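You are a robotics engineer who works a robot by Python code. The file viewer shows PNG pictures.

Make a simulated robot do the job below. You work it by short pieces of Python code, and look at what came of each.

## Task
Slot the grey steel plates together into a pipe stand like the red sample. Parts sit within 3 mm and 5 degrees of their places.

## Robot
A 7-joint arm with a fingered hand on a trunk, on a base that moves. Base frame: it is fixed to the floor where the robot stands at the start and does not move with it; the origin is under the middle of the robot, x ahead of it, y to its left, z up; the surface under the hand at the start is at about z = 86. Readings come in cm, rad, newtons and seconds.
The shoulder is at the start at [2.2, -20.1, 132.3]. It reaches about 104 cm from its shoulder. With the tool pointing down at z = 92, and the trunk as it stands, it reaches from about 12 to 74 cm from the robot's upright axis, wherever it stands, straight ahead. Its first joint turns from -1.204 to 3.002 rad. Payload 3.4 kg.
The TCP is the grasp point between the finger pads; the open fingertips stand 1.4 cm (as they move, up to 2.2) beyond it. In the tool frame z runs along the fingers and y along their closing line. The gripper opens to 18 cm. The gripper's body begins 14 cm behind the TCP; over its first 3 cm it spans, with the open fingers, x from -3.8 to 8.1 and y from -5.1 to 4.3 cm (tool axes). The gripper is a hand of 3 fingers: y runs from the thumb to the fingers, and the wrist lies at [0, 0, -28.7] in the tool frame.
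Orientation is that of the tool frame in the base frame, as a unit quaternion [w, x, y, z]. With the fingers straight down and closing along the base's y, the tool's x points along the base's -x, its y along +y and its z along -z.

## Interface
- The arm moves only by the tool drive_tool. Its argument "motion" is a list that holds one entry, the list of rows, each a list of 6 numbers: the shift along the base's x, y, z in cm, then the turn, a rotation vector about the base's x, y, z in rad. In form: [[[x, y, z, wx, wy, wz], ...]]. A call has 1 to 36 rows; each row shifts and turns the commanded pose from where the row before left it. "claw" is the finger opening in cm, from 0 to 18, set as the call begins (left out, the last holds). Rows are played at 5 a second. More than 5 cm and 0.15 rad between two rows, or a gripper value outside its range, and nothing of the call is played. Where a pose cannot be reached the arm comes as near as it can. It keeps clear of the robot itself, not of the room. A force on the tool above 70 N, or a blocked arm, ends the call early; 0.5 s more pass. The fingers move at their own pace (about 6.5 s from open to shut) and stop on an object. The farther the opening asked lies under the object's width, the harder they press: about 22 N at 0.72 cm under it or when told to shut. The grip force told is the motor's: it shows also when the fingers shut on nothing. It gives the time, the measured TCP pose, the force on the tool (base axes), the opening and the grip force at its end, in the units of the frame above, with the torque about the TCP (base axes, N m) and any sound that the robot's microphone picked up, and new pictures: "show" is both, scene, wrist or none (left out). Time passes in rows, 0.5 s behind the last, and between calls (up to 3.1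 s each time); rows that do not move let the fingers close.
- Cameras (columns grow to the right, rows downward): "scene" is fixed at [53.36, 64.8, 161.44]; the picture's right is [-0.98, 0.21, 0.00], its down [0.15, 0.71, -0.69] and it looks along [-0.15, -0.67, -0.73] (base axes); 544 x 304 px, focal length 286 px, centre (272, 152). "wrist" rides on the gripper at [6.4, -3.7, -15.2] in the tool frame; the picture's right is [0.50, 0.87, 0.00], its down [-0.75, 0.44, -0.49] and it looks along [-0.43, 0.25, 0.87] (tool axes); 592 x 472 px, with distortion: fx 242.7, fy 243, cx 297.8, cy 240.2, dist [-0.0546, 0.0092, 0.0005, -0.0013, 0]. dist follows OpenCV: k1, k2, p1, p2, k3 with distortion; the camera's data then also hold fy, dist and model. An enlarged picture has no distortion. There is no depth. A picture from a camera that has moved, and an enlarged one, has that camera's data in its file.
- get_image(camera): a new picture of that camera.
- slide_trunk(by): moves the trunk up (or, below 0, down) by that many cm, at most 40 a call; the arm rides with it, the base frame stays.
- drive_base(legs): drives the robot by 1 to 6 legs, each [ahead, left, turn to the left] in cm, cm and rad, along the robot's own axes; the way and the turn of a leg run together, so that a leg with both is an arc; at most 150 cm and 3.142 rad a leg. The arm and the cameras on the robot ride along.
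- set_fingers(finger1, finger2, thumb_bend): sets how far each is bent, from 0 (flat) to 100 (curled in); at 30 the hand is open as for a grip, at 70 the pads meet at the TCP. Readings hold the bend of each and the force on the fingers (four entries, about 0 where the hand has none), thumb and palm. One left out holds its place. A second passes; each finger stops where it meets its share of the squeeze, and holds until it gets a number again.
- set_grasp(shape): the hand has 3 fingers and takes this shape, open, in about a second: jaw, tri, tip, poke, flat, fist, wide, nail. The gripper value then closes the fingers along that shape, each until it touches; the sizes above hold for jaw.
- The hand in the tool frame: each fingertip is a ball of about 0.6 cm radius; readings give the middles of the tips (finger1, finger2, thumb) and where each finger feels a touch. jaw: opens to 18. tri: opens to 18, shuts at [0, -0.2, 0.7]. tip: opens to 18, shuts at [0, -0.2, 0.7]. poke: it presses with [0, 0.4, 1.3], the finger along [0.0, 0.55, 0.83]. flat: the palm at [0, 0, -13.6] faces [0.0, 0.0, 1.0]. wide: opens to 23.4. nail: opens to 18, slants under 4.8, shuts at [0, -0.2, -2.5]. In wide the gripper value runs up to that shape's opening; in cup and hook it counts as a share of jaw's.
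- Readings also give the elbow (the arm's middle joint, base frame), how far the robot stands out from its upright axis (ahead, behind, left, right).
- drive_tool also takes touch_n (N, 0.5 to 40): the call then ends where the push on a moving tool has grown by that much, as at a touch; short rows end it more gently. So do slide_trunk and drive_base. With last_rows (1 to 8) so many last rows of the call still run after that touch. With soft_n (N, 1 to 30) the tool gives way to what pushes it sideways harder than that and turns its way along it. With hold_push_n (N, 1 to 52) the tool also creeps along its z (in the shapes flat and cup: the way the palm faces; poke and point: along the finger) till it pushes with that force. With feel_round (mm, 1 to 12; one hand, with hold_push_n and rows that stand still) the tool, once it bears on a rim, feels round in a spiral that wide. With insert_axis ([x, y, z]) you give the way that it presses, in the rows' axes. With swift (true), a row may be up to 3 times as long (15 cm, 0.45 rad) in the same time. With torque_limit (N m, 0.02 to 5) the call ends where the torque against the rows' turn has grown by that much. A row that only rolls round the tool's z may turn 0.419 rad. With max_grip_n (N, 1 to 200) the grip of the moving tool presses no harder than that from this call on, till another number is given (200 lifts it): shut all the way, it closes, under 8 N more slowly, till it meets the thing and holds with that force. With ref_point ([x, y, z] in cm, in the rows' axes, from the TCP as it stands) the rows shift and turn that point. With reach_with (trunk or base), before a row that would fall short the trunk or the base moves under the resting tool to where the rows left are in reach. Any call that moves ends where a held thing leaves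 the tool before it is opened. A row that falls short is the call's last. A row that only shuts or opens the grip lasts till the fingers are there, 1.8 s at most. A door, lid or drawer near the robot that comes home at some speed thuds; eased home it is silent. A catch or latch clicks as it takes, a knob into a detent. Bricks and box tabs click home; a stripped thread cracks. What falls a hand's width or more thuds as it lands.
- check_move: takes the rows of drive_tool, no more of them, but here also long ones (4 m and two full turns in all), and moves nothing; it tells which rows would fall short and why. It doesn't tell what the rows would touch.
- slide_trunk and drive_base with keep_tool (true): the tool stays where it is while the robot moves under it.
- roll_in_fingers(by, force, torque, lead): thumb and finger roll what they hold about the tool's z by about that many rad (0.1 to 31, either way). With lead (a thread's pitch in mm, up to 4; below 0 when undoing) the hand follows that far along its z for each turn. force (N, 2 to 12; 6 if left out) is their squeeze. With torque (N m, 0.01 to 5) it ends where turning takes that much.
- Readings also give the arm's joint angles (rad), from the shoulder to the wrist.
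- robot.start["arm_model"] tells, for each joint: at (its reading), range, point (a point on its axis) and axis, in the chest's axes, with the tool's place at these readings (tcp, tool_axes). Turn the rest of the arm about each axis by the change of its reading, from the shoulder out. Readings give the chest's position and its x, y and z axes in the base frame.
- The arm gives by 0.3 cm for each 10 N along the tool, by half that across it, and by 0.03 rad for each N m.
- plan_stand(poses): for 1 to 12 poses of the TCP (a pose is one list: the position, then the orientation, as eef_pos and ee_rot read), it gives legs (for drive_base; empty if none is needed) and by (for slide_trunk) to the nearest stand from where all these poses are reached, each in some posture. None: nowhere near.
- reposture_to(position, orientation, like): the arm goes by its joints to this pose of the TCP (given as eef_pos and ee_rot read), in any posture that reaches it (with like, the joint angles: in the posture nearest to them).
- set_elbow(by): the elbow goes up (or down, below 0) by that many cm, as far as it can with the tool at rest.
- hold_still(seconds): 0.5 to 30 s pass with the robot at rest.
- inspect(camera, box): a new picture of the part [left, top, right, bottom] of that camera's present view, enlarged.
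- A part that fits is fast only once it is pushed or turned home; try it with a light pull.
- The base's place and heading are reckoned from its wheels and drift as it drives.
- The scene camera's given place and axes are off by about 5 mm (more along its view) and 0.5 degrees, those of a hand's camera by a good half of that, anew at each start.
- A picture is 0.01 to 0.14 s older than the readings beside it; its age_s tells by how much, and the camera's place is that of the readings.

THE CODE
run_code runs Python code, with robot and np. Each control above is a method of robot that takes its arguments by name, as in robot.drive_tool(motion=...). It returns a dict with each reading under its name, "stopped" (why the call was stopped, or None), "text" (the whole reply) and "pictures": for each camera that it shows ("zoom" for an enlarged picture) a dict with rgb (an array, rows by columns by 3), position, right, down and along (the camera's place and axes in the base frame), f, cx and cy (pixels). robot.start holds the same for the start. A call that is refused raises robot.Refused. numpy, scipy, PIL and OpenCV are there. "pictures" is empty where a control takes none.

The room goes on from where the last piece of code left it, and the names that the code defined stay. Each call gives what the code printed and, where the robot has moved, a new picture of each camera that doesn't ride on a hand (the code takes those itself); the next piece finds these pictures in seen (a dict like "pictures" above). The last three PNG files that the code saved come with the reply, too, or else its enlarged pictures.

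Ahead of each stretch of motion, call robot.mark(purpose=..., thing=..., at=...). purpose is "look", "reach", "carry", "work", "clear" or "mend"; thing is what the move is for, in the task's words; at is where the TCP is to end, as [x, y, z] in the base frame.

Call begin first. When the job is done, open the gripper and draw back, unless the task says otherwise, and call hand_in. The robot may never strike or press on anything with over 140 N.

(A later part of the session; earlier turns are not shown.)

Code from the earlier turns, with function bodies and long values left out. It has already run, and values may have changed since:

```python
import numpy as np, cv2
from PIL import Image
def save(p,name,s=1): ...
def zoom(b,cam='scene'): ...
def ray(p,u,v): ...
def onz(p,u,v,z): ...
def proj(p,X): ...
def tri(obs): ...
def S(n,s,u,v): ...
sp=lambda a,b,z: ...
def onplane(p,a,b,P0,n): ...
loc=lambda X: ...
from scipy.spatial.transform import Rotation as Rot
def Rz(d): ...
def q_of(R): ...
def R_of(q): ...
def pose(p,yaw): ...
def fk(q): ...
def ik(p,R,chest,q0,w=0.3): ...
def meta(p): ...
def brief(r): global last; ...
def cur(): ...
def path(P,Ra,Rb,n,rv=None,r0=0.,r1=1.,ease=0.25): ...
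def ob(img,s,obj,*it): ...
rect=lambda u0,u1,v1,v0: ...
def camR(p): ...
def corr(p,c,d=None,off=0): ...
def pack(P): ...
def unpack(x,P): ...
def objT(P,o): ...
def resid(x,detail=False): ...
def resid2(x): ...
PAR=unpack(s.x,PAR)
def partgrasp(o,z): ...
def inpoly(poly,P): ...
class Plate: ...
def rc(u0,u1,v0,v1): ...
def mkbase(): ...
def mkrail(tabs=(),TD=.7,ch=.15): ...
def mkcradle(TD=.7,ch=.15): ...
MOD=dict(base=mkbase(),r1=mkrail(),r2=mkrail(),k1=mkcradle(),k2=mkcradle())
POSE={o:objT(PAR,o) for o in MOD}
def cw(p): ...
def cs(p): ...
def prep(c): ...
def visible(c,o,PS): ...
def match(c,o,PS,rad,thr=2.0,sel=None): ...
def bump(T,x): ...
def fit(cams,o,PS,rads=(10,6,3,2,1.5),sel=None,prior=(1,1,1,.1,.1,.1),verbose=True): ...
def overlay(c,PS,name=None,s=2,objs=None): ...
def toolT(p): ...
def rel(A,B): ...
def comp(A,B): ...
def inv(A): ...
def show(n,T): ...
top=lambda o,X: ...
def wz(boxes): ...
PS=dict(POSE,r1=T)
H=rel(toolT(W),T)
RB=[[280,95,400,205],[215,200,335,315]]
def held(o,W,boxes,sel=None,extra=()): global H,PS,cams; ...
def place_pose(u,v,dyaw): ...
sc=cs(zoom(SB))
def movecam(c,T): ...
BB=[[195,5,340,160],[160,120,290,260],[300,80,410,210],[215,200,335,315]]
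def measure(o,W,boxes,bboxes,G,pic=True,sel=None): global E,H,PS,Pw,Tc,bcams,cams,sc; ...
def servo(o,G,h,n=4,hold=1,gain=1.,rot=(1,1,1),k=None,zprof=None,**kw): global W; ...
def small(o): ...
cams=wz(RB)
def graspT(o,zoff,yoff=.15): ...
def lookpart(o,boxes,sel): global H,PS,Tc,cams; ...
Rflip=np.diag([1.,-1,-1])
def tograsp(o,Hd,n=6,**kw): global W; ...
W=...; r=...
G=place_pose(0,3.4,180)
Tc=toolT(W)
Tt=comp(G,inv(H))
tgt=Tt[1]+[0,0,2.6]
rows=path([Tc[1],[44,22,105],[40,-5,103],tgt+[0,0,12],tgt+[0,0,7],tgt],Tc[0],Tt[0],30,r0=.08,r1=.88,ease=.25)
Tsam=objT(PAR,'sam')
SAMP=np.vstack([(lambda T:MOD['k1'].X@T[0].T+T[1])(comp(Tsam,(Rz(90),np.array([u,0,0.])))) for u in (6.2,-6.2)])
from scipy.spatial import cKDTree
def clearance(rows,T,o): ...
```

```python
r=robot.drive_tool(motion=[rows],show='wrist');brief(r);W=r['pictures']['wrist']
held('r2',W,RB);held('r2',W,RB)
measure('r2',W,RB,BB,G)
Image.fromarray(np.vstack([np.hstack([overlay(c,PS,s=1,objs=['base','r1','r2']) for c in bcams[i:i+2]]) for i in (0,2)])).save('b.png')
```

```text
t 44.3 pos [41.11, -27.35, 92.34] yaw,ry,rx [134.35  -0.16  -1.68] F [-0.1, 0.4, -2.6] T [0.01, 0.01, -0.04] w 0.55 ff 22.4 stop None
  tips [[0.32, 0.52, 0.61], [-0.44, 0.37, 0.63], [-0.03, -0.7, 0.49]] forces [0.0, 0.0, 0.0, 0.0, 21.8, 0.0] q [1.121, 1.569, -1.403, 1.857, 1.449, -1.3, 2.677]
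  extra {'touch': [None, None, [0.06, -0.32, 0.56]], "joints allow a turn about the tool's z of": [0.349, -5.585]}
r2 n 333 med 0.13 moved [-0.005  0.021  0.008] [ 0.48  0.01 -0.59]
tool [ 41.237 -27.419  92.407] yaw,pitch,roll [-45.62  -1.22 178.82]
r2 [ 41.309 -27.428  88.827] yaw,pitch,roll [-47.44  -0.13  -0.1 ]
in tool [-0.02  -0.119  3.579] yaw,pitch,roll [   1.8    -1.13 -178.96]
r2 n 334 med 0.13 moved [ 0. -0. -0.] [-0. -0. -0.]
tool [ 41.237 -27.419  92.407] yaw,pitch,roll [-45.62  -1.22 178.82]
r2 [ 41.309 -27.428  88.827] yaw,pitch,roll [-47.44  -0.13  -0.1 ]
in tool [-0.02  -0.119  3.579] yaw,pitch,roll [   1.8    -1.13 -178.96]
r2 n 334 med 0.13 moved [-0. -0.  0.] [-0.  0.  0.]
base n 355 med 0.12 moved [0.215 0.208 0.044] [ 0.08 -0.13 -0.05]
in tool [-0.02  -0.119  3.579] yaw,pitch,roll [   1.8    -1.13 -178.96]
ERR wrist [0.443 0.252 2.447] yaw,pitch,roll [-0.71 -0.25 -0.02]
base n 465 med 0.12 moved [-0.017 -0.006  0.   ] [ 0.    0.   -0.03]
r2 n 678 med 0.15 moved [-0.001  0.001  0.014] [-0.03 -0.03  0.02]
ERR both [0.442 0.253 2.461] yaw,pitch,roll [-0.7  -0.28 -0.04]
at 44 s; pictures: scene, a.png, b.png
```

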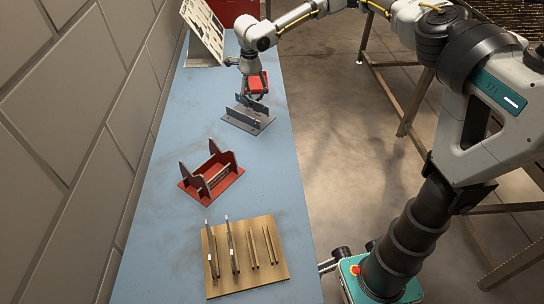

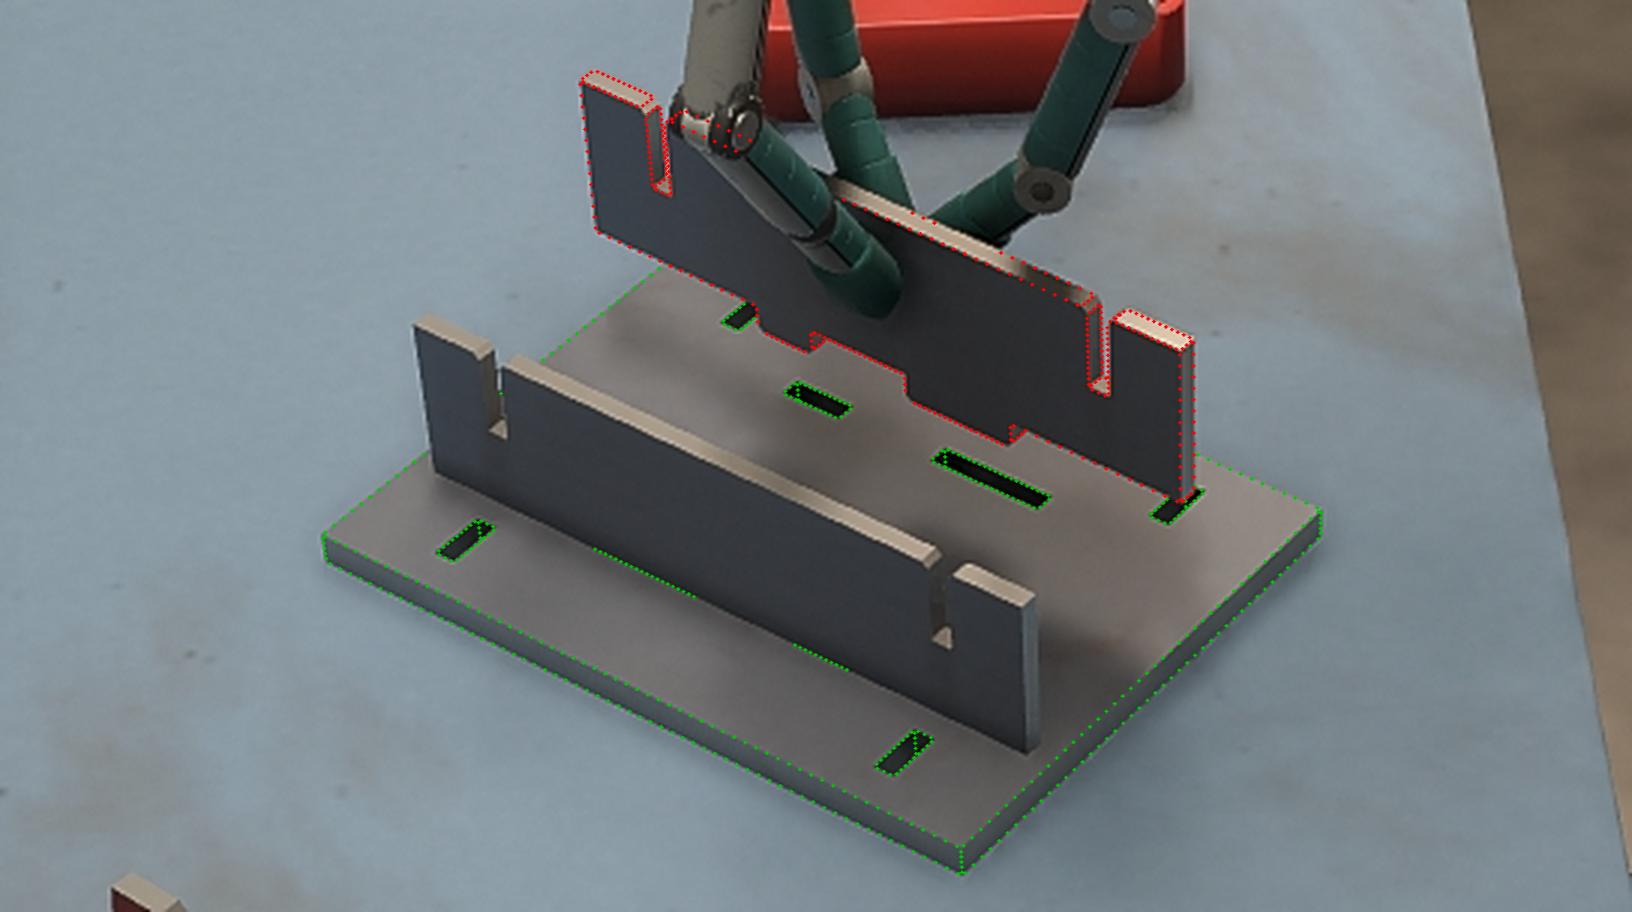

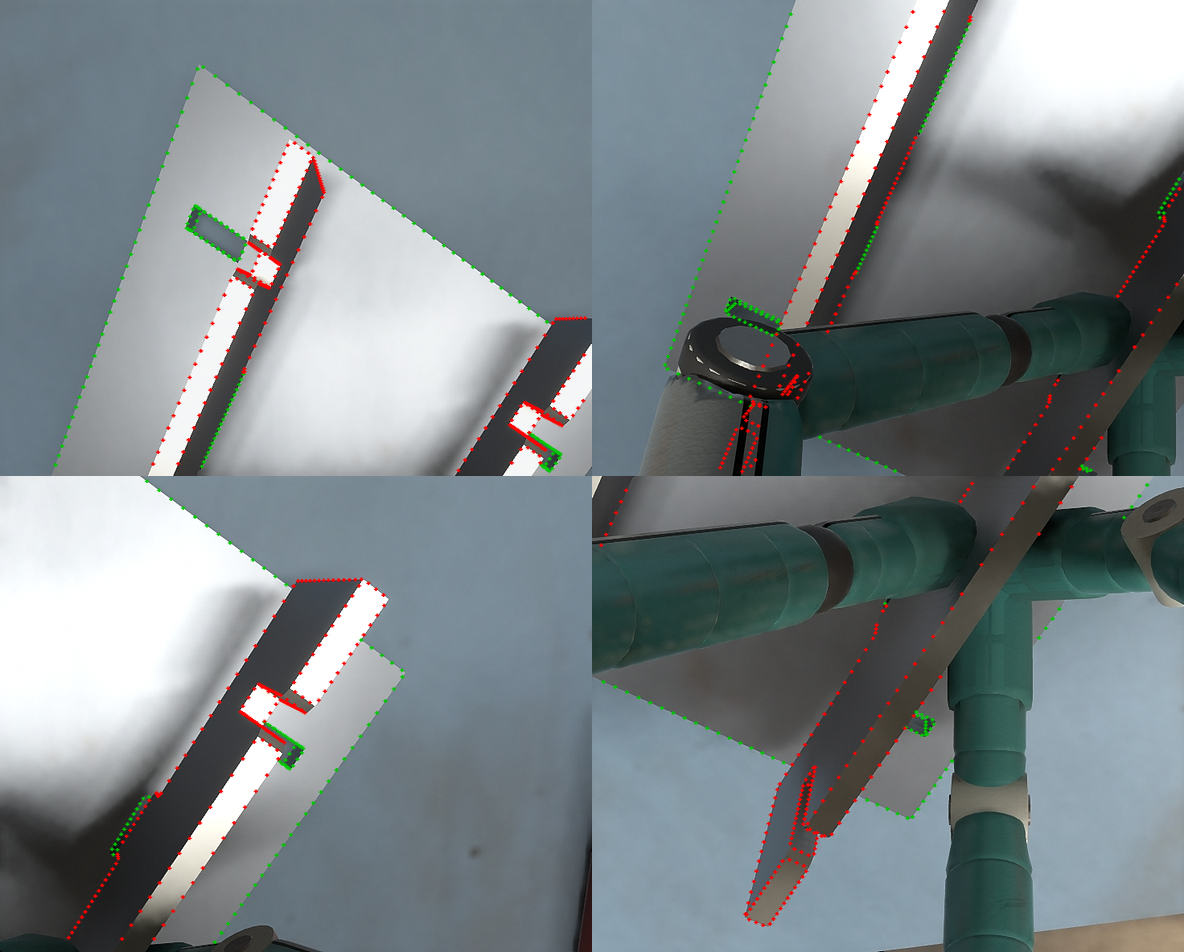

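```python
servo('r2',G,1.05);measure('r2',W,RB,BB,G,pic=False);overlay(sc,PS,'a.png',s=1,objs=['r2']);
```

```text
cmd [-0.478  0.136 -1.396] [0.2  0.16 0.71]
t 45.5 pos [40.73, -27.15, 90.98] yaw,ry,rx [134.97  -0.07  -1.02] F [0.6, -0.9, -3.6] T [0.03, 0.02, 0.0] w 0.55 ff 21.7 stop None
  tips [[0.32, 0.52, 0.61], [-0.44, 0.37, 0.63], [-0.03, -0.7, 0.49]] forces [0.0, 0.0, 0.0, 0.0, 21.8, 0.0] q [1.1, 1.569, -1.417, 1.854, 1.452, -1.262, 2.665]
  extra {'touch': [None, None, [0.04, -0.42, 0.58]], "joints allow a turn about the tool's z of": [0.349, -5.585]}
r2 n 325 med 0.16 moved [-0.002 -0.    -0.004] [ 0.02  0.02 -0.03]
base n 336 med 0.14 moved [0.185 0.136 0.058] [ 0.05 -0.08 -0.15]
in tool [-0.022 -0.119  3.583] yaw,pitch,roll [   1.83   -1.15 -178.94]
ERR wrist [0.027 0.12  1.097] yaw,pitch,roll [-0.2   0.24  0.48]
base n 391 med 0.13 moved [-0.014 -0.006  0.   ] [ 0.    0.   -0.04]
r2 n 668 med 0.19 moved [-0.001  0.001  0.011] [-0.01 -0.01  0.01]
ERR both [0.026 0.121 1.109] yaw,pitch,roll [-0.19  0.23  0.47]
at 46 s; pictures: scene, a.png
```

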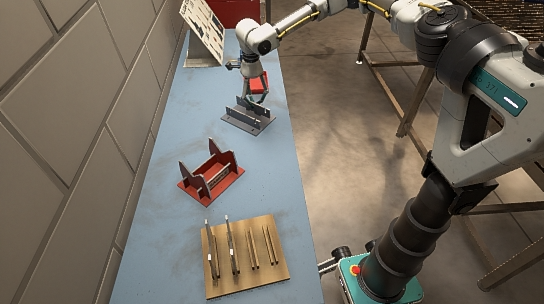

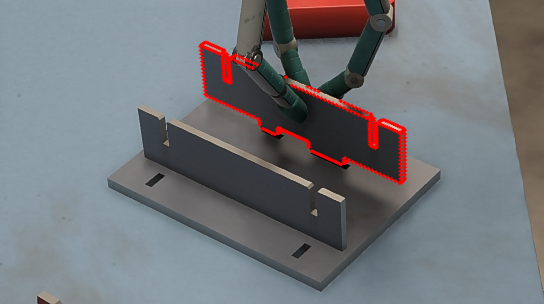

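```python
def tiny(): save(sc,'a.png')
servo('r2',G,0.87,n=2,k=2,hold=1,rot=(0,0,1));measure('r2',W,RB,BB,G,pic=False);tiny()
```

```text
cmd [-0.105 -0.063 -0.227] [0.  0.  0.2]
t 46.5 pos [40.52, -27.23, 90.74] yaw,ry,rx [135.33  -0.27  -0.85] F [-0.6, 0.7, -2.5] T [-0.01, -0.01, -0.02] w 0.55 ff 21.8 stop None
  tips [[0.32, 0.52, 0.61], [-0.44, 0.37, 0.63], [-0.03, -0.7, 0.49]] forces [0.0, 0.1, 0.1, 0.0, 21.8, 0.0] q [1.094, 1.569, -1.421, 1.852, 1.45, -1.253, 2.658]
  extra {'touch': [None, None, [-0.01, -0.4, 0.61]], "joints allow a turn about the tool's z of": [0.349, -5.585]}
r2 n 323 med 0.16 moved [-0.001  0.     0.002] [-0.    0.01  0.01]
base n 355 med 0.12 moved [0.005 0.151 0.083] [ 0.03 -0.02 -0.04]
in tool [-0.022 -0.119  3.581] yaw,pitch,roll [   1.81   -1.16 -178.95]
ERR wrist [-0.081  0.041  0.766] yaw,pitch,roll [0.21 0.31 0.45]
base n 382 med 0.11 moved [-0.014 -0.009  0.   ] [-0.    0.   -0.05]
r2 n 671 med 0.19 moved [-0.001  0.001  0.008] [-0.    0.    0.01]
ERR both [-0.082  0.042  0.774] yaw,pitch,roll [0.22 0.31 0.45]
at 46 s; pictures: scene, a.png
```

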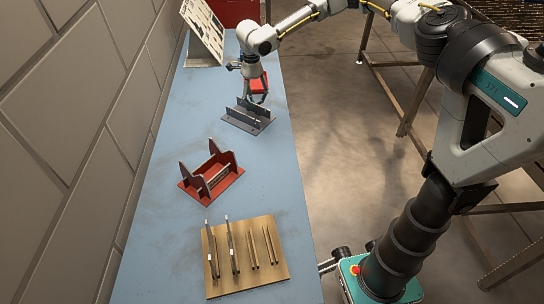

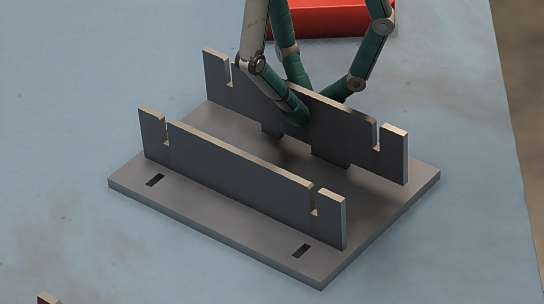

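```python
servo('r2',G,0.47,k=1,zprof=[0,.1,.6,1,1,1],rot=(0,0,.5),touch_n=5);measure('r2',W,RB,BB,G,pic=False);tiny()
```

```text
cmd [ 0.026 -0.087 -0.296] [ 0.    0.   -0.11]
t 48.0 pos [40.62, -27.17, 90.52] yaw,ry,rx [135.33  -0.12  -0.92] F [-0.9, 0.9, -0.6] T [0.01, -0.01, 0.03] w 0.56 ff 22.4 stop None
  tips [[0.32, 0.52, 0.61], [-0.44, 0.37, 0.63], [-0.03, -0.7, 0.49]] forces [0.0, 0.0, 0.1, 0.0, 22.2, 0.0] q [1.091, 1.566, -1.421, 1.843, 1.45, -1.25, 2.649]
  extra {'touch': [None, None, [-0.02, -0.43, 0.61]], "joints allow a turn about the tool's z of": [0.349, -5.585]}
r2 n 331 med 0.15 moved [-0.004  0.001  0.003] [ 0.06 -0.27 -0.19]
base n 359 med 0.13 moved [0.061 0.198 0.041] [ 0.01 -0.01 -0.05]
in tool [-0.026 -0.119  3.578] yaw,pitch,roll [   2.01   -0.89 -178.89]
ERR wrist [ 0.06  -0.036  0.615] yaw,pitch,roll [0.12 0.05 0.58]
base n 382 med 0.11 moved [-0.014 -0.008  0.   ] [-0.    0.   -0.04]
r2 n 649 med 0.18 moved [0.003 0.002 0.017] [-0.02 -0.07  0.02]
ERR both [ 0.064 -0.034  0.633] yaw,pitch,roll [ 0.14 -0.02  0.56]
at 48 s; pictures: scene, a.png
```

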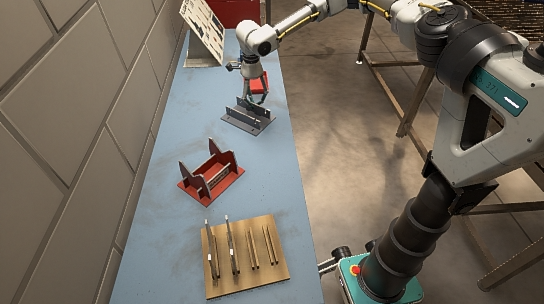

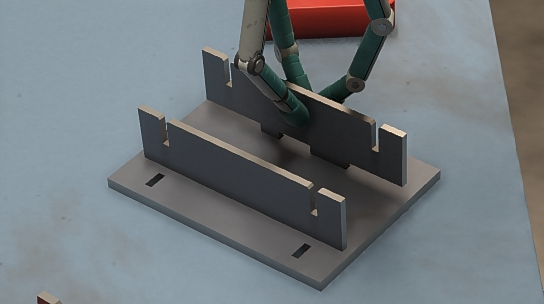

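```python
import glob,os
fs=sorted(glob.glob('**/*zoom.png',recursive=True));sfs=[f for f in fs if Image.open(f).size==(544,304)];print(sfs)
im=np.array(Image.open(sfs[-4]).convert('RGB'))
c={k:v for k,v in sc.items() if k not in('sm','mask')};c['rgb']=im
P2=dict(POSE);P2['r2']=comp(G,(Rot.from_euler('ZYX',[-.7,-.28,-.04],degrees=True).as_matrix(),np.array([.442,.253,2.461])))
i,uv,n,w=match(c,'r2',P2,2.5);X=MOD['r2'].X[i];R,t=P2['r2']
for sid in np.unique(MOD['r2'].I[i]):
    k=MOD['r2'].I[i]==sid;a,b=MOD['r2'].segs[sid]
    if a[1]==b[1] and k.sum()>2:
        L=np.array([R.T@(onplane(c,*q,R@a+t,R[:,1])-t) for q in uv[k]]);print(a,b,k.sum(),np.median(L,0).round(3))
Image.fromarray(im[90:170,230:370]).resize((1120,640),Image.BICUBIC).save('a.png')
```

```text
['pics/002_zoom.png', 'pics/003_zoom.png', 'pics/004_zoom.png', 'pics/008_zoom.png', 'pics/020_zoom.png', 'pics/028_zoom.png', 'pics/051_zoom.png', 'pics/059_zoom.png', 'pics/067_zoom.png', 'pics/076_zoom.png', 'pics/085_zoom.png', 'pics/094_zoom.png', 'pics/131_zoom.png', 'pics/140_zoom.png', 'pics/149_zoom.png', 'pics/158_zoom.png']
[-8.4   0.25  0.  ] [-3.7   0.25  0.  ] 15 [-6.05   0.25   0.014]
[-3.7   0.25  0.  ] [-3.7   0.25 -0.55] 3 [-3.708  0.25  -0.271]
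[-3.55  0.25 -0.7 ] [-0.85  0.25 -0.7 ] 18 [-2.203  0.25  -0.691]
[-0.7   0.25 -0.55] [-0.7   0.25  0.  ] 3 [-0.727  0.25  -0.261]
[-0.7   0.25  0.  ] [2.   0.25 0.  ] 18 [0.642 0.25  0.002]
[2.   0.25 0.  ] [ 2.    0.25 -0.55] 3 [ 1.974  0.25  -0.258]
[ 2.15  0.25 -0.7 ] [ 3.45  0.25 -0.7 ] 8 [ 2.802  0.25  -0.701]
[ 3.6   0.25 -0.55] [3.6  0.25 0.  ] 3 [ 3.625  0.25  -0.35 ]
[3.6  0.25 0.  ] [8.4  0.25 0.  ] 16 [6.006 0.25  0.001]
[8.4  0.25 0.  ] [8.4  0.25 4.2 ] 14 [8.392 0.25  2.101]
[ 8.4  -0.25  4.2 ] [ 6.625 -0.25   4.2  ] 11 [ 7.504 -0.25   4.217]
[8.4  0.25 4.2 ] [6.625 0.25  4.2  ] 11 [7.516 0.25  4.198]
[ 6.473 -0.25   4.05 ] [ 6.473 -0.25   2.05 ] 13 [ 6.491 -0.25   3.038]
[6.473 0.25  4.05 ] [6.473 0.25  2.05 ] 12 [6.467 0.25  3.113]
[6.473 0.25  2.05 ] [5.927 0.25  2.05 ] 3 [6.191 0.25  2.063]
[5.927 0.25  2.05 ] [5.927 0.25  4.05 ] 13 [5.895 0.25  3.073]
[ 5.775 -0.25   4.2  ] [-5.775 -0.25   4.2  ] 16 [-3.398 -0.25   4.212]
[5.775 0.25  4.2  ] [-5.775  0.25   4.2  ] 29 [-1.385  0.25   4.213]
[-5.927 -0.25   4.05 ] [-5.927 -0.25   2.05 ] 13 [-5.924 -0.25   3.044]
[-5.927  0.25   4.05 ] [-5.927  0.25   2.05 ] 13 [-5.949  0.25   3.061]
[-5.927  0.25   2.05 ] [-6.473  0.25   2.05 ] 3 [-6.213  0.25   2.082]
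[-6.473  0.25   2.05 ] [-6.473  0.25   4.05 ] 13 [-6.521  0.25   3.073]
[-6.625 -0.25   4.2  ] [-8.4  -0.25  4.2 ] 11 [-7.53 -0.25  4.24]
[-6.625  0.25   4.2  ] [-8.4   0.25  4.2 ] 11 [-7.518  0.25   4.208]
[-8.4  -0.25  4.2 ] [-8.4  -0.25  0.  ] 14 [-8.405 -0.25   2.102]
[-8.4   0.25  4.2 ] [-8.4   0.25  0.  ] 14 [-8.439  0.25   2.119]
at 48 s; pictures: a.png
```

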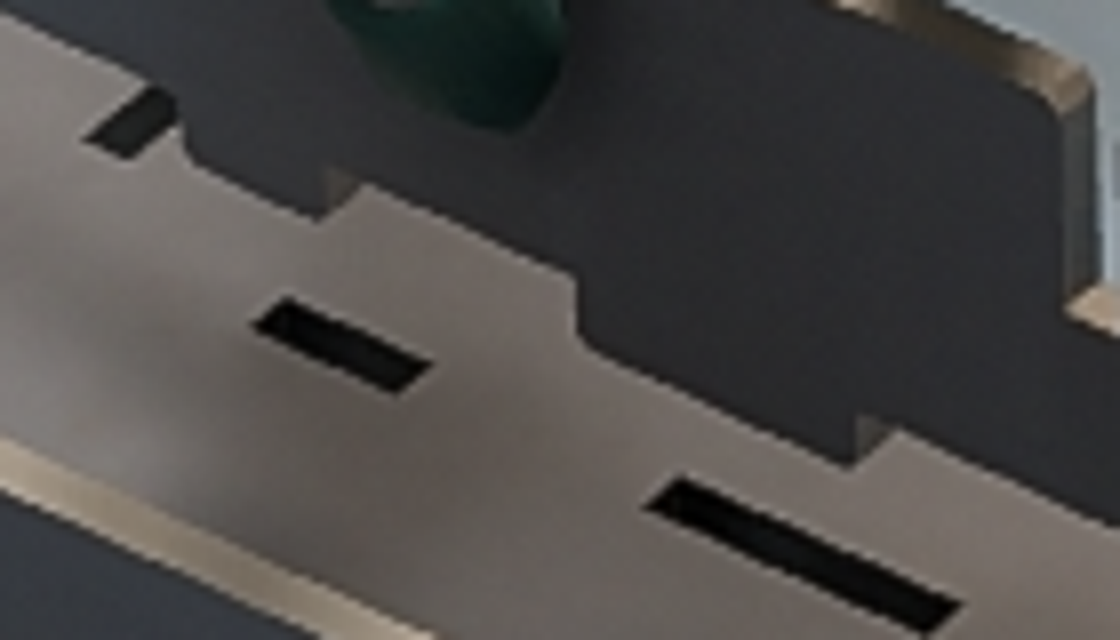

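```python
servo('r2',G,-0.1,zprof=[.2,.5,1,1,1,1,1],k=2,gain=.7,rot=(0,0,0),hold=2,touch_n=7);measure('r2',W,RB,BB,G,pic=False);tiny()
```

```text
cmd [-0.011  0.048 -0.715] [0. 0. 0.]
t 50.0 pos [40.59, -27.19, 90.01] yaw,ry,rx [135.33  -0.27  -0.85] F [0.9, -1.0, 2.4] T [-0.03, 0.02, 0.02] w 0.59 ff 22.1 stop None
  tips [[0.32, 0.52, 0.61], [-0.44, 0.37, 0.63], [-0.03, -0.7, 0.49]] forces [0.0, 0.1, 0.0, 0.0, 22.5, 0.0] q [1.08, 1.562, -1.426, 1.841, 1.443, -1.234, 2.655]
  extra {'mean force': [1.34, -1.05, 1.92], 'touch': [None, None, [0.0, -0.47, 0.56]], "joints allow a turn about the tool's z of": [0.349, -5.585]}
r2 n 312 med 0.17 moved [ 0.031 -0.012  0.04 ] [-0.31  0.03 -0.08]
base n 352 med 0.15 moved [0.14  0.073 0.076] [ 0.02 -0.06 -0.07]
in tool [ 0.005 -0.106  3.538] yaw,pitch,roll [   2.08   -0.92 -179.2 ]
ERR wrist [ 0.028 -0.019  0.013] yaw,pitch,roll [ 0.02 -0.05  0.25]
base n 376 med 0.11 moved [-0.013 -0.008  0.   ] [-0.    0.   -0.05]
r2 n 601 med 0.16 moved [-0.     0.001  0.009] [-0.02 -0.01  0.01]
ERR both [ 0.028 -0.019  0.023] yaw,pitch,roll [ 0.03 -0.06  0.24]
at 50 s; pictures: scene, a.png
```

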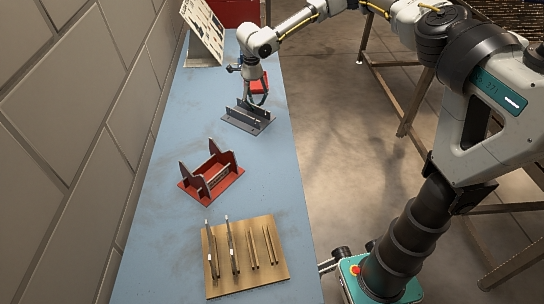

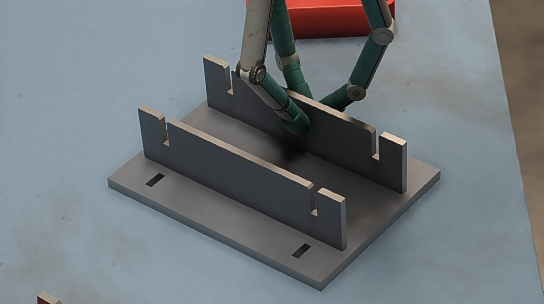

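```python
robot.mark(purpose='clear',thing='second grey rail plate',at=[40.6,-27.2,93.0])
r=robot.drive_tool(motion=[[[0,0,.12,0,0,0],[0]*6,[0]*6,[0]*6,[0,0,.3,0,0,0],[0,0,1,0,0,0],[0,0,1.7,0,0,0]]],claw=3.0,show='wrist');brief(r);W=r['pictures']['wrist']
POSE['r2']=PS['r2']
def survey(objs,boxes):
    global cams
    Pw=dict(POSE);cams=wz(boxes)
    Tb=fit(cams,'base',Pw,rads=(14,8,4,2,1.5),sel=lambda o,X:X[:,2]>-.01);Cx=comp(POSE['base'],inv(Tb));cams=[movecam(c,Cx) for c in cams]
    for o in objs:
        POSE[o]=fit(cams,o,POSE,rads=(6,3,2,1.5));show(o+' on base',rel(POSE['base'],POSE[o]))
survey(['r1','r2'],BB+RB[:1])
Tg=graspT('k1',6.1)
robot.mark(purpose='reach',thing='first grey V cradle plate',at=Tg[1].round(1).tolist())
Tc=toolT(W);tgt=Tg[1]+[.15,-.15,3.0]
rows=path([Tc[1],Tc[1]+[0,2,14],[48,8,110],tgt+[0,0,14],tgt+[0,0,8],tgt],Tc[0],Tg[0],27,r0=.05,r1=.88,ease=.22)
X=Tc[1]+np.cumsum(np.array(rows)[:,:3],0);print(X[::2].round(1).tolist())
r=robot.drive_tool(motion=[rows],show='wrist');brief(r);W=r['pictures']['wrist']
CB=[[280,130,440,260],[230,200,370,350]]
ctop=lambda o,X:(X[:,2]>2.5)
lookpart('k1',CB,ctop)
```

```text
t 52.0 pos [40.58, -27.29, 92.77] yaw,ry,rx [135.33  -0.16  -0.81] F [0.4, 1.1, 0.1] T [-0.02, 0.0, 0.01] w 3.09 ff 0.1 stop None
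  tips [[1.9, 1.12, 0.88], [-1.81, 1.01, 0.61], [-0.09, -2.14, 0.63]] forces [0.0, 0.0, 0.1, 0.0, 0.0, 0.0] q [1.107, 1.585, -1.384, 1.866, 1.468, -1.299, 2.649]
  extra {"joints allow a turn about the tool's z of": [0.349, -5.585]}
base n 433 med 0.11 moved [0.184 0.16  0.123] [ 0.05 -0.18  0.02]
r1 n 268 med 0.18 moved [0.01  0.022 0.117] [ 0.06 -0.12  0.06]
r1 on base [ 0.044 -3.398  0.122] yaw,pitch,roll [ 0.03 -0.14  0.06]
r2 n 696 med 0.18 moved [-0.012  0.001 -0.   ] [-0.32 -0.01 -0.01]
r2 on base [-0.017  3.418  0.013] yaw,pitch,roll [-179.99   -0.06   -0.06]
[[40.8, -27.2, 93.2], [40.9, -26.5, 95.4], [41.5, -23.6, 98.9], [42.7, -18.0, 102.2], [44.2, -11.8, 104.5], [45.8, -5.4, 106.1], [47.5, 1.1, 107.1], [49.3, 7.6, 107.8], [51.2, 14.2, 107.9], [53.1, 20.7, 107.3], [55.1, 26.9, 105.3], [56.2, 30.2, 101.1], [56.3, 30.6, 97.7], [56.3, 30.6, 96.6]]
t 57.7 pos [56.09, 30.52, 96.56] yaw,ry,rx [-88.54   0.17   0.32] F [0.3, 0.4, 0.1] T [-0.02, -0.02, 0.01] w 3.09 ff 0.0 stop None
  tips [[1.9, 1.12, 0.88], [-1.81, 1.01, 0.61], [-0.09, -2.14, 0.63]] forces [0.1, 0.0, 0.0, 0.0, 0.0, 0.1] q [1.349, 0.436, -1.464, 1.773, 1.37, -1.62, 1.299]
  extra {"joints allow a turn about the tool's z of": [1.745, -4.189]}
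k1 n 238 med 0.12 moved [-0.252 -0.1    0.108] [ 0.    0.22 -0.  ]
k1 [56.149 30.466 87.594] yaw,pitch,roll [91.53  0.22  0.01]
in tool [-0.072  0.188  9.16 ] yaw,pitch,roll [ -0.31  -0.31 179.77]
at 58 s; pictures: scene, a.png
```

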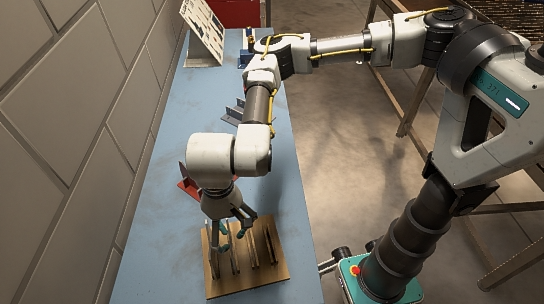

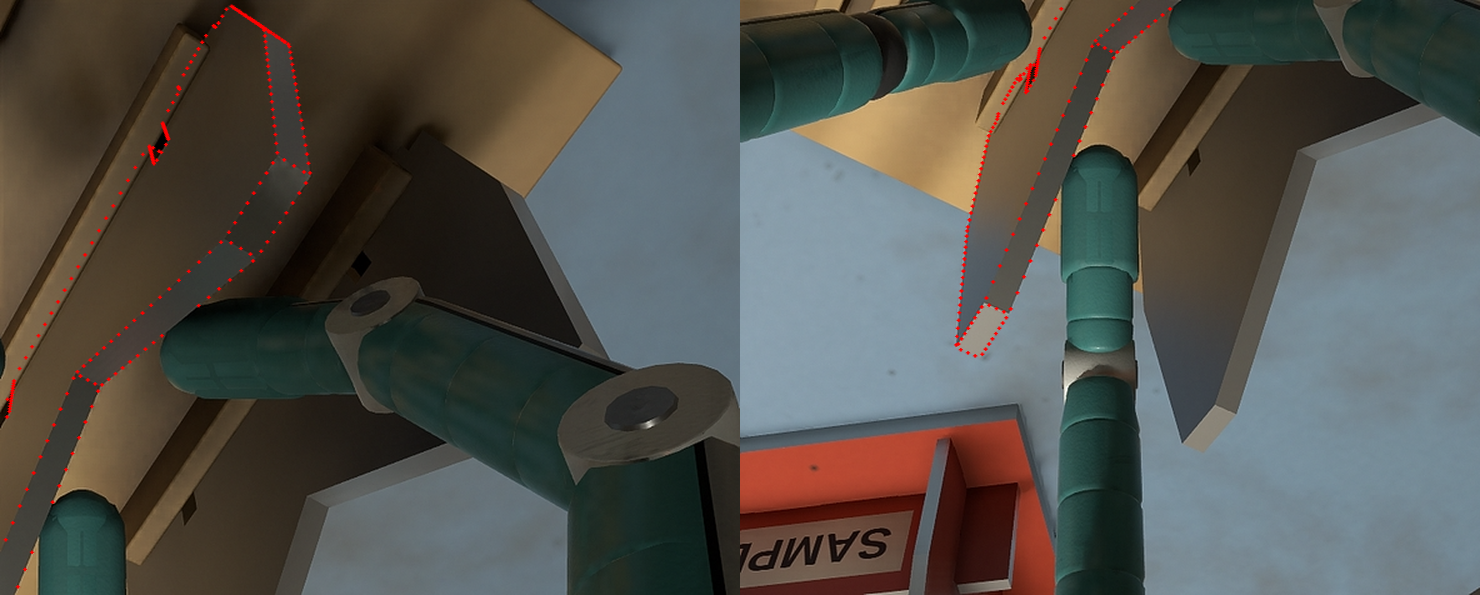

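```python
POSE['r1']=comp(POSE['base'],(np.eye(3),np.array([.034,-3.41,0.002])))
POSE['r2']=comp(POSE['base'],(Rz(180),np.array([-.017,3.418,0.002])))
tograsp('k1',[0.02,-.16,6.1],n=6,touch_n=6)
CB=[[270,115,410,250],[215,200,345,345]]
lookpart('k1',CB,ctop)
```

```text
cmd [ 0.3116 -0.0471 -3.0609] [-0.3008 -0.2386  0.3141]
t 60.0 pos [56.45, 30.66, 93.45] yaw,ry,rx [-88.7   -0.16   0.16] F [0.4, 0.3, -0.6] T [0.0, 0.02, -0.03] w 3.09 ff 0.1 stop None
  tips [[1.9, 1.12, 0.88], [-1.81, 1.01, 0.61], [-0.09, -2.14, 0.63]] forces [0.0, 0.0, 0.0, 0.0, 0.0, 0.1] q [1.321, 0.428, -1.506, 1.744, 1.326, -1.566, 1.286]
  extra {"joints allow a turn about the tool's z of": [1.745, -4.189]}
k1 n 234 med 0.14 moved [-0.137 -0.164  0.033] [-0.03  0.09  0.13]
k1 [56.21  30.583 87.519] yaw,pitch,roll [91.67  0.09 -0.02]
in tool [-0.111 -0.323  6.059] yaw,pitch,roll [  -0.32   -0.26 -179.74]
at 60 s; pictures: scene, a.png
```

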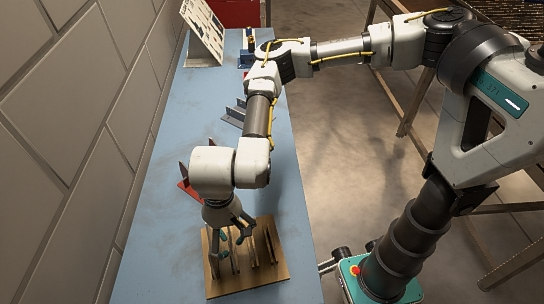

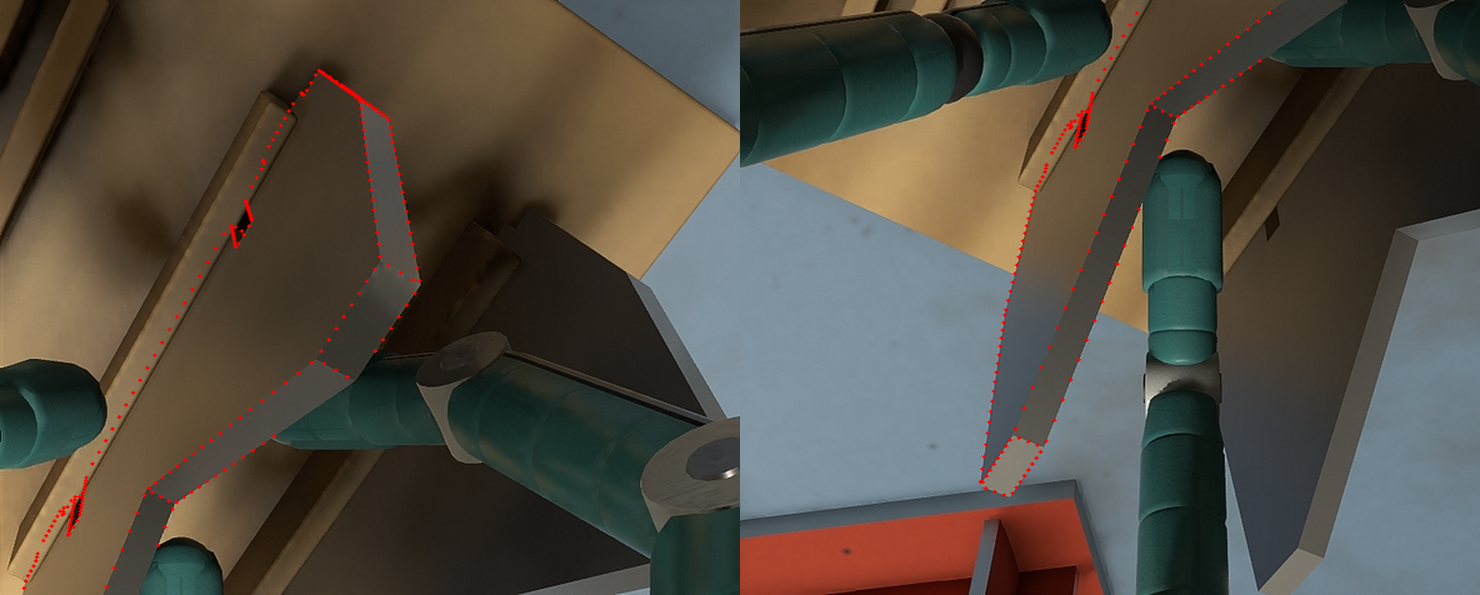

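```python
r=robot.drive_tool(motion=[[[-.19,-.09,0.06,0,0,0.003]]+[[0]*6]*6],claw=0,show='wrist');brief(r);W=r['pictures']['wrist']
held('k1',W,CB,ctop)
if r['finger_force']>15 and r['gripper_width']>.3:
    G=place_pose(-6.2,0,-90)
    robot.mark(purpose='carry',thing='first grey V cradle plate',at=(G[1]+[0,0,6.1]).round(1).tolist())
    r=robot.drive_tool(motion=[[[0,0,.3,0,0,0],[0,0,.6,0,0,0],[0,0,.6,0,0,0]]],show='wrist');brief(r);W=r['pictures']['wrist']
    held('k1',W,CB,ctop)
    Image.fromarray(np.hstack([overlay(c,PS,s=1.25,objs=['k1']) for c in cams])).save('a.png')
```

```text
t 62.2 pos [56.22, 30.51, 93.47] yaw,ry,rx [-88.22  -0.08   0.08] F [0.3, -0.5, -0.2] T [0.0, -0.04, 0.0] w 0.25 ff 21.8 stop None
  tips [[0.31, 0.51, 0.72], [-0.48, 0.52, 0.72], [0.04, -0.71, 0.67]] forces [0.1, 0.0, 0.0, 0.1, 22.4, 0.0] q [1.321, 0.429, -1.51, 1.751, 1.326, -1.569, 1.285]
  extra {'mean force': [0.16, -0.13, -0.06], 'touch': [None, None, [0.04, -0.38, 0.68]], "joints allow a turn about the tool's z of": [1.745, -4.189]}
k1 n 86 med 0.27 moved [0.131 0.042 0.113] [ 0.04 -0.29  2.13]
tool [56.203 30.659 93.409] yaw,pitch,roll [ 91.6    0.01 179.89]
k1 [55.85  30.668 87.462] yaw,pitch,roll [94.05 -0.02  0.19]
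in tool [ 0.02  -0.365  5.946] yaw,pitch,roll [  -2.44    0.03 -179.69]
at 62 s; pictures: scene, 184_zoom.png, 185_zoom.png
```

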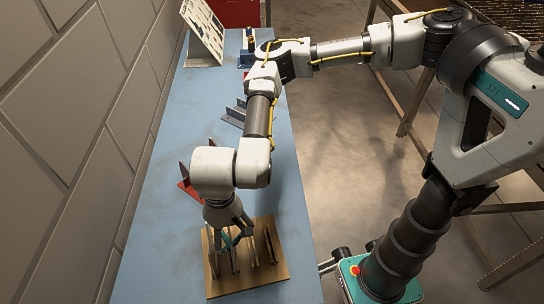

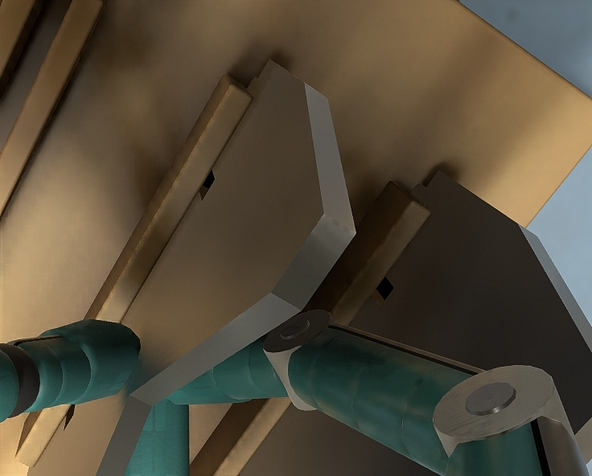

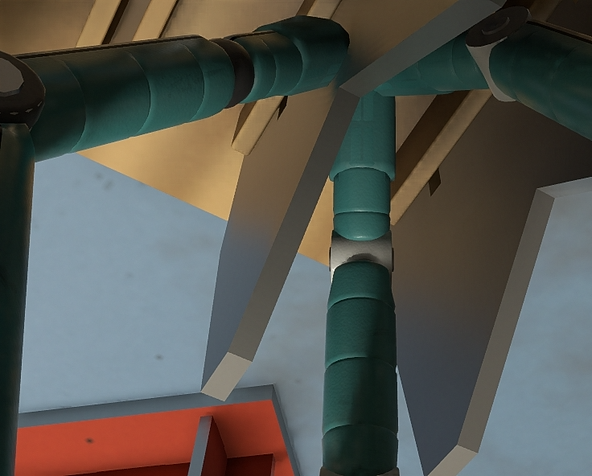

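```python
H=(Rflip,np.array([0,-.1,6.05]));held('k1',W,CB,ctop)
G=place_pose(-6.2,0,-90)
robot.mark(purpose='carry',thing='first grey V cradle plate',at=(G[1]+[0,0,6.1]).round(1).tolist())
r=robot.drive_tool(motion=[[[0,0,.3,0,0,0],[0,0,.6,0,0,0],[0,0,.6,0,0,0]]],show='wrist');brief(r);W=r['pictures']['wrist']
held('k1',W,CB,ctop)
Image.fromarray(np.hstack([overlay(c,PS,s=1.25,objs=['k1']) for c in cams])).save('a.png')
```

```text
k1 n 212 med 0.14 moved [ 0.018 -0.039  0.093] [-0.15  0.01 -0.03]
tool [56.203 30.659 93.409] yaw,pitch,roll [ 91.6    0.01 179.89]
k1 [56.154 30.674 87.452] yaw,pitch,roll [91.57  0.03 -0.26]
in tool [ 0.018 -0.061  5.957] yaw,pitch,roll [  0.03  -0.01 179.85]
t 63.3 pos [56.19, 30.47, 94.99] yaw,ry,rx [-88.38   0.08  -0.08] F [0.1, 0.6, -3.6] T [-0.01, -0.02, 0.02] w 0.25 ff 21.7 stop None
  tips [[0.31, 0.51, 0.72], [-0.48, 0.52, 0.72], [0.04, -0.71, 0.67]] forces [0.0, 0.0, 0.0, 0.1, 22.3, 0.1] q [1.339, 0.433, -1.492, 1.763, 1.347, -1.592, 1.29]
  extra {'touch': [None, None, [-0.03, -0.46, 0.68]], "joints allow a turn about the tool's z of": [1.745, -4.189]}
k1 n 200 med 0.12 moved [-0.052  0.003 -0.014] [ 0.04  0.61 -0.19]
tool [56.182 30.429 95.102] yaw,pitch,roll [ 91.61  -0.02 179.93]
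k1 [56.127 30.396 89.131] yaw,pitch,roll [91.39  0.6  -0.18]
in tool [-0.034 -0.063  5.97 ] yaw,pitch,roll [  0.22  -0.62 179.89]
at 63 s; pictures: scene, a.png
```

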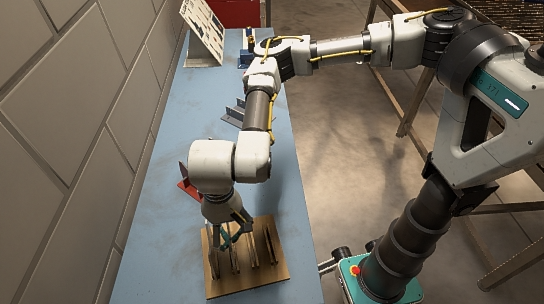

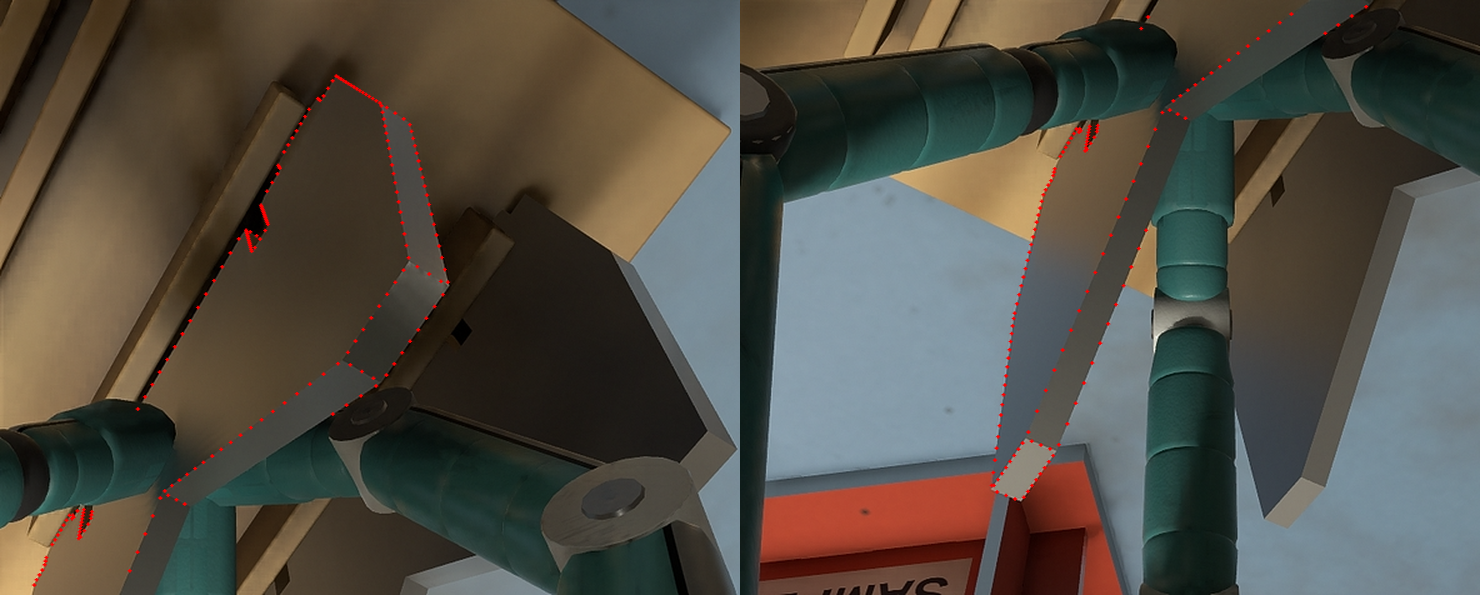

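```python
Tc=toolT(W);Tt=comp(G,inv(H));tgt=Tt[1]+[0,0,5.9];show('goal',Tt)
p=Tc[1]
rows=path([p,p+[0,0,8],p+[0,0,16],[45,5,113],tgt+[0,0,13],tgt+[0,0,6],tgt],Tc[0],Tt[0],26,r0=.25,r1=.88,ease=.27)
cl=clearance(rows,Tc,'k1');print(cl);print((p+np.cumsum(np.array(rows)[:,:3],0))[:6].round(2).tolist())
if cl['sam']>2.5 and cl['k2']>3:
    r=robot.drive_tool(motion=[rows],show='wrist');brief(r);W=r['pictures']['wrist']
    held('k1',W,CB);save(W,'w.png',1.5)
    SB=[193,72,303,140]
    sc=cs(zoom(SB));overlay(sc,PS,'a.png',s=3,objs=['k1'])
```

```text
goal [ 47.873 -29.545  92.303] yaw,pitch,roll [  43.54   -0.62 -179.89]
{'r1': 1.4, 'r2': 1.4, 'k2': 4.4, 'sam': 6.3}
[[56.18, 30.43, 95.4], [56.18, 30.42, 96.25], [56.15, 30.36, 97.65], [56.03, 30.04, 99.58], [55.69, 29.08, 101.86], [55.06, 27.11, 104.1]]
t 69.1 pos [48.13, -29.71, 98.09] yaw,ry,rx [-136.46   -0.32    0.13] F [-1.0, 0.2, -4.2] T [0.0, 0.0, -0.01] w 0.25 ff 22.1 stop None
  tips [[0.31, 0.51, 0.72], [-0.48, 0.52, 0.72], [0.04, -0.71, 0.67]] forces [0.0, 0.1, 0.1, 0.0, 22.1, 0.0] q [1.213, 1.412, -1.288, 1.597, 1.503, -1.485, 0.99]
  extra {'touch': [None, None, [-0.03, -0.41, 0.71]], "joints allow a turn about the tool's z of": [1.92, -3.84]}
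k1 n 340 med 0.12 moved [-0.03   0.053  0.   ] [ 0.73  0.27 -0.5 ]
tool [ 48.24  -29.644  98.117] yaw,pitch,roll [ 43.6   -0.37 179.56]
k1 [ 48.173 -29.61   92.146] yaw,pitch,roll [42.87  0.52  0.19]
in tool [-0.064 -0.116  5.97 ] yaw,pitch,roll [   0.73   -0.9  -179.38]
at 69 s; pictures: scene, w.png, a.png
```

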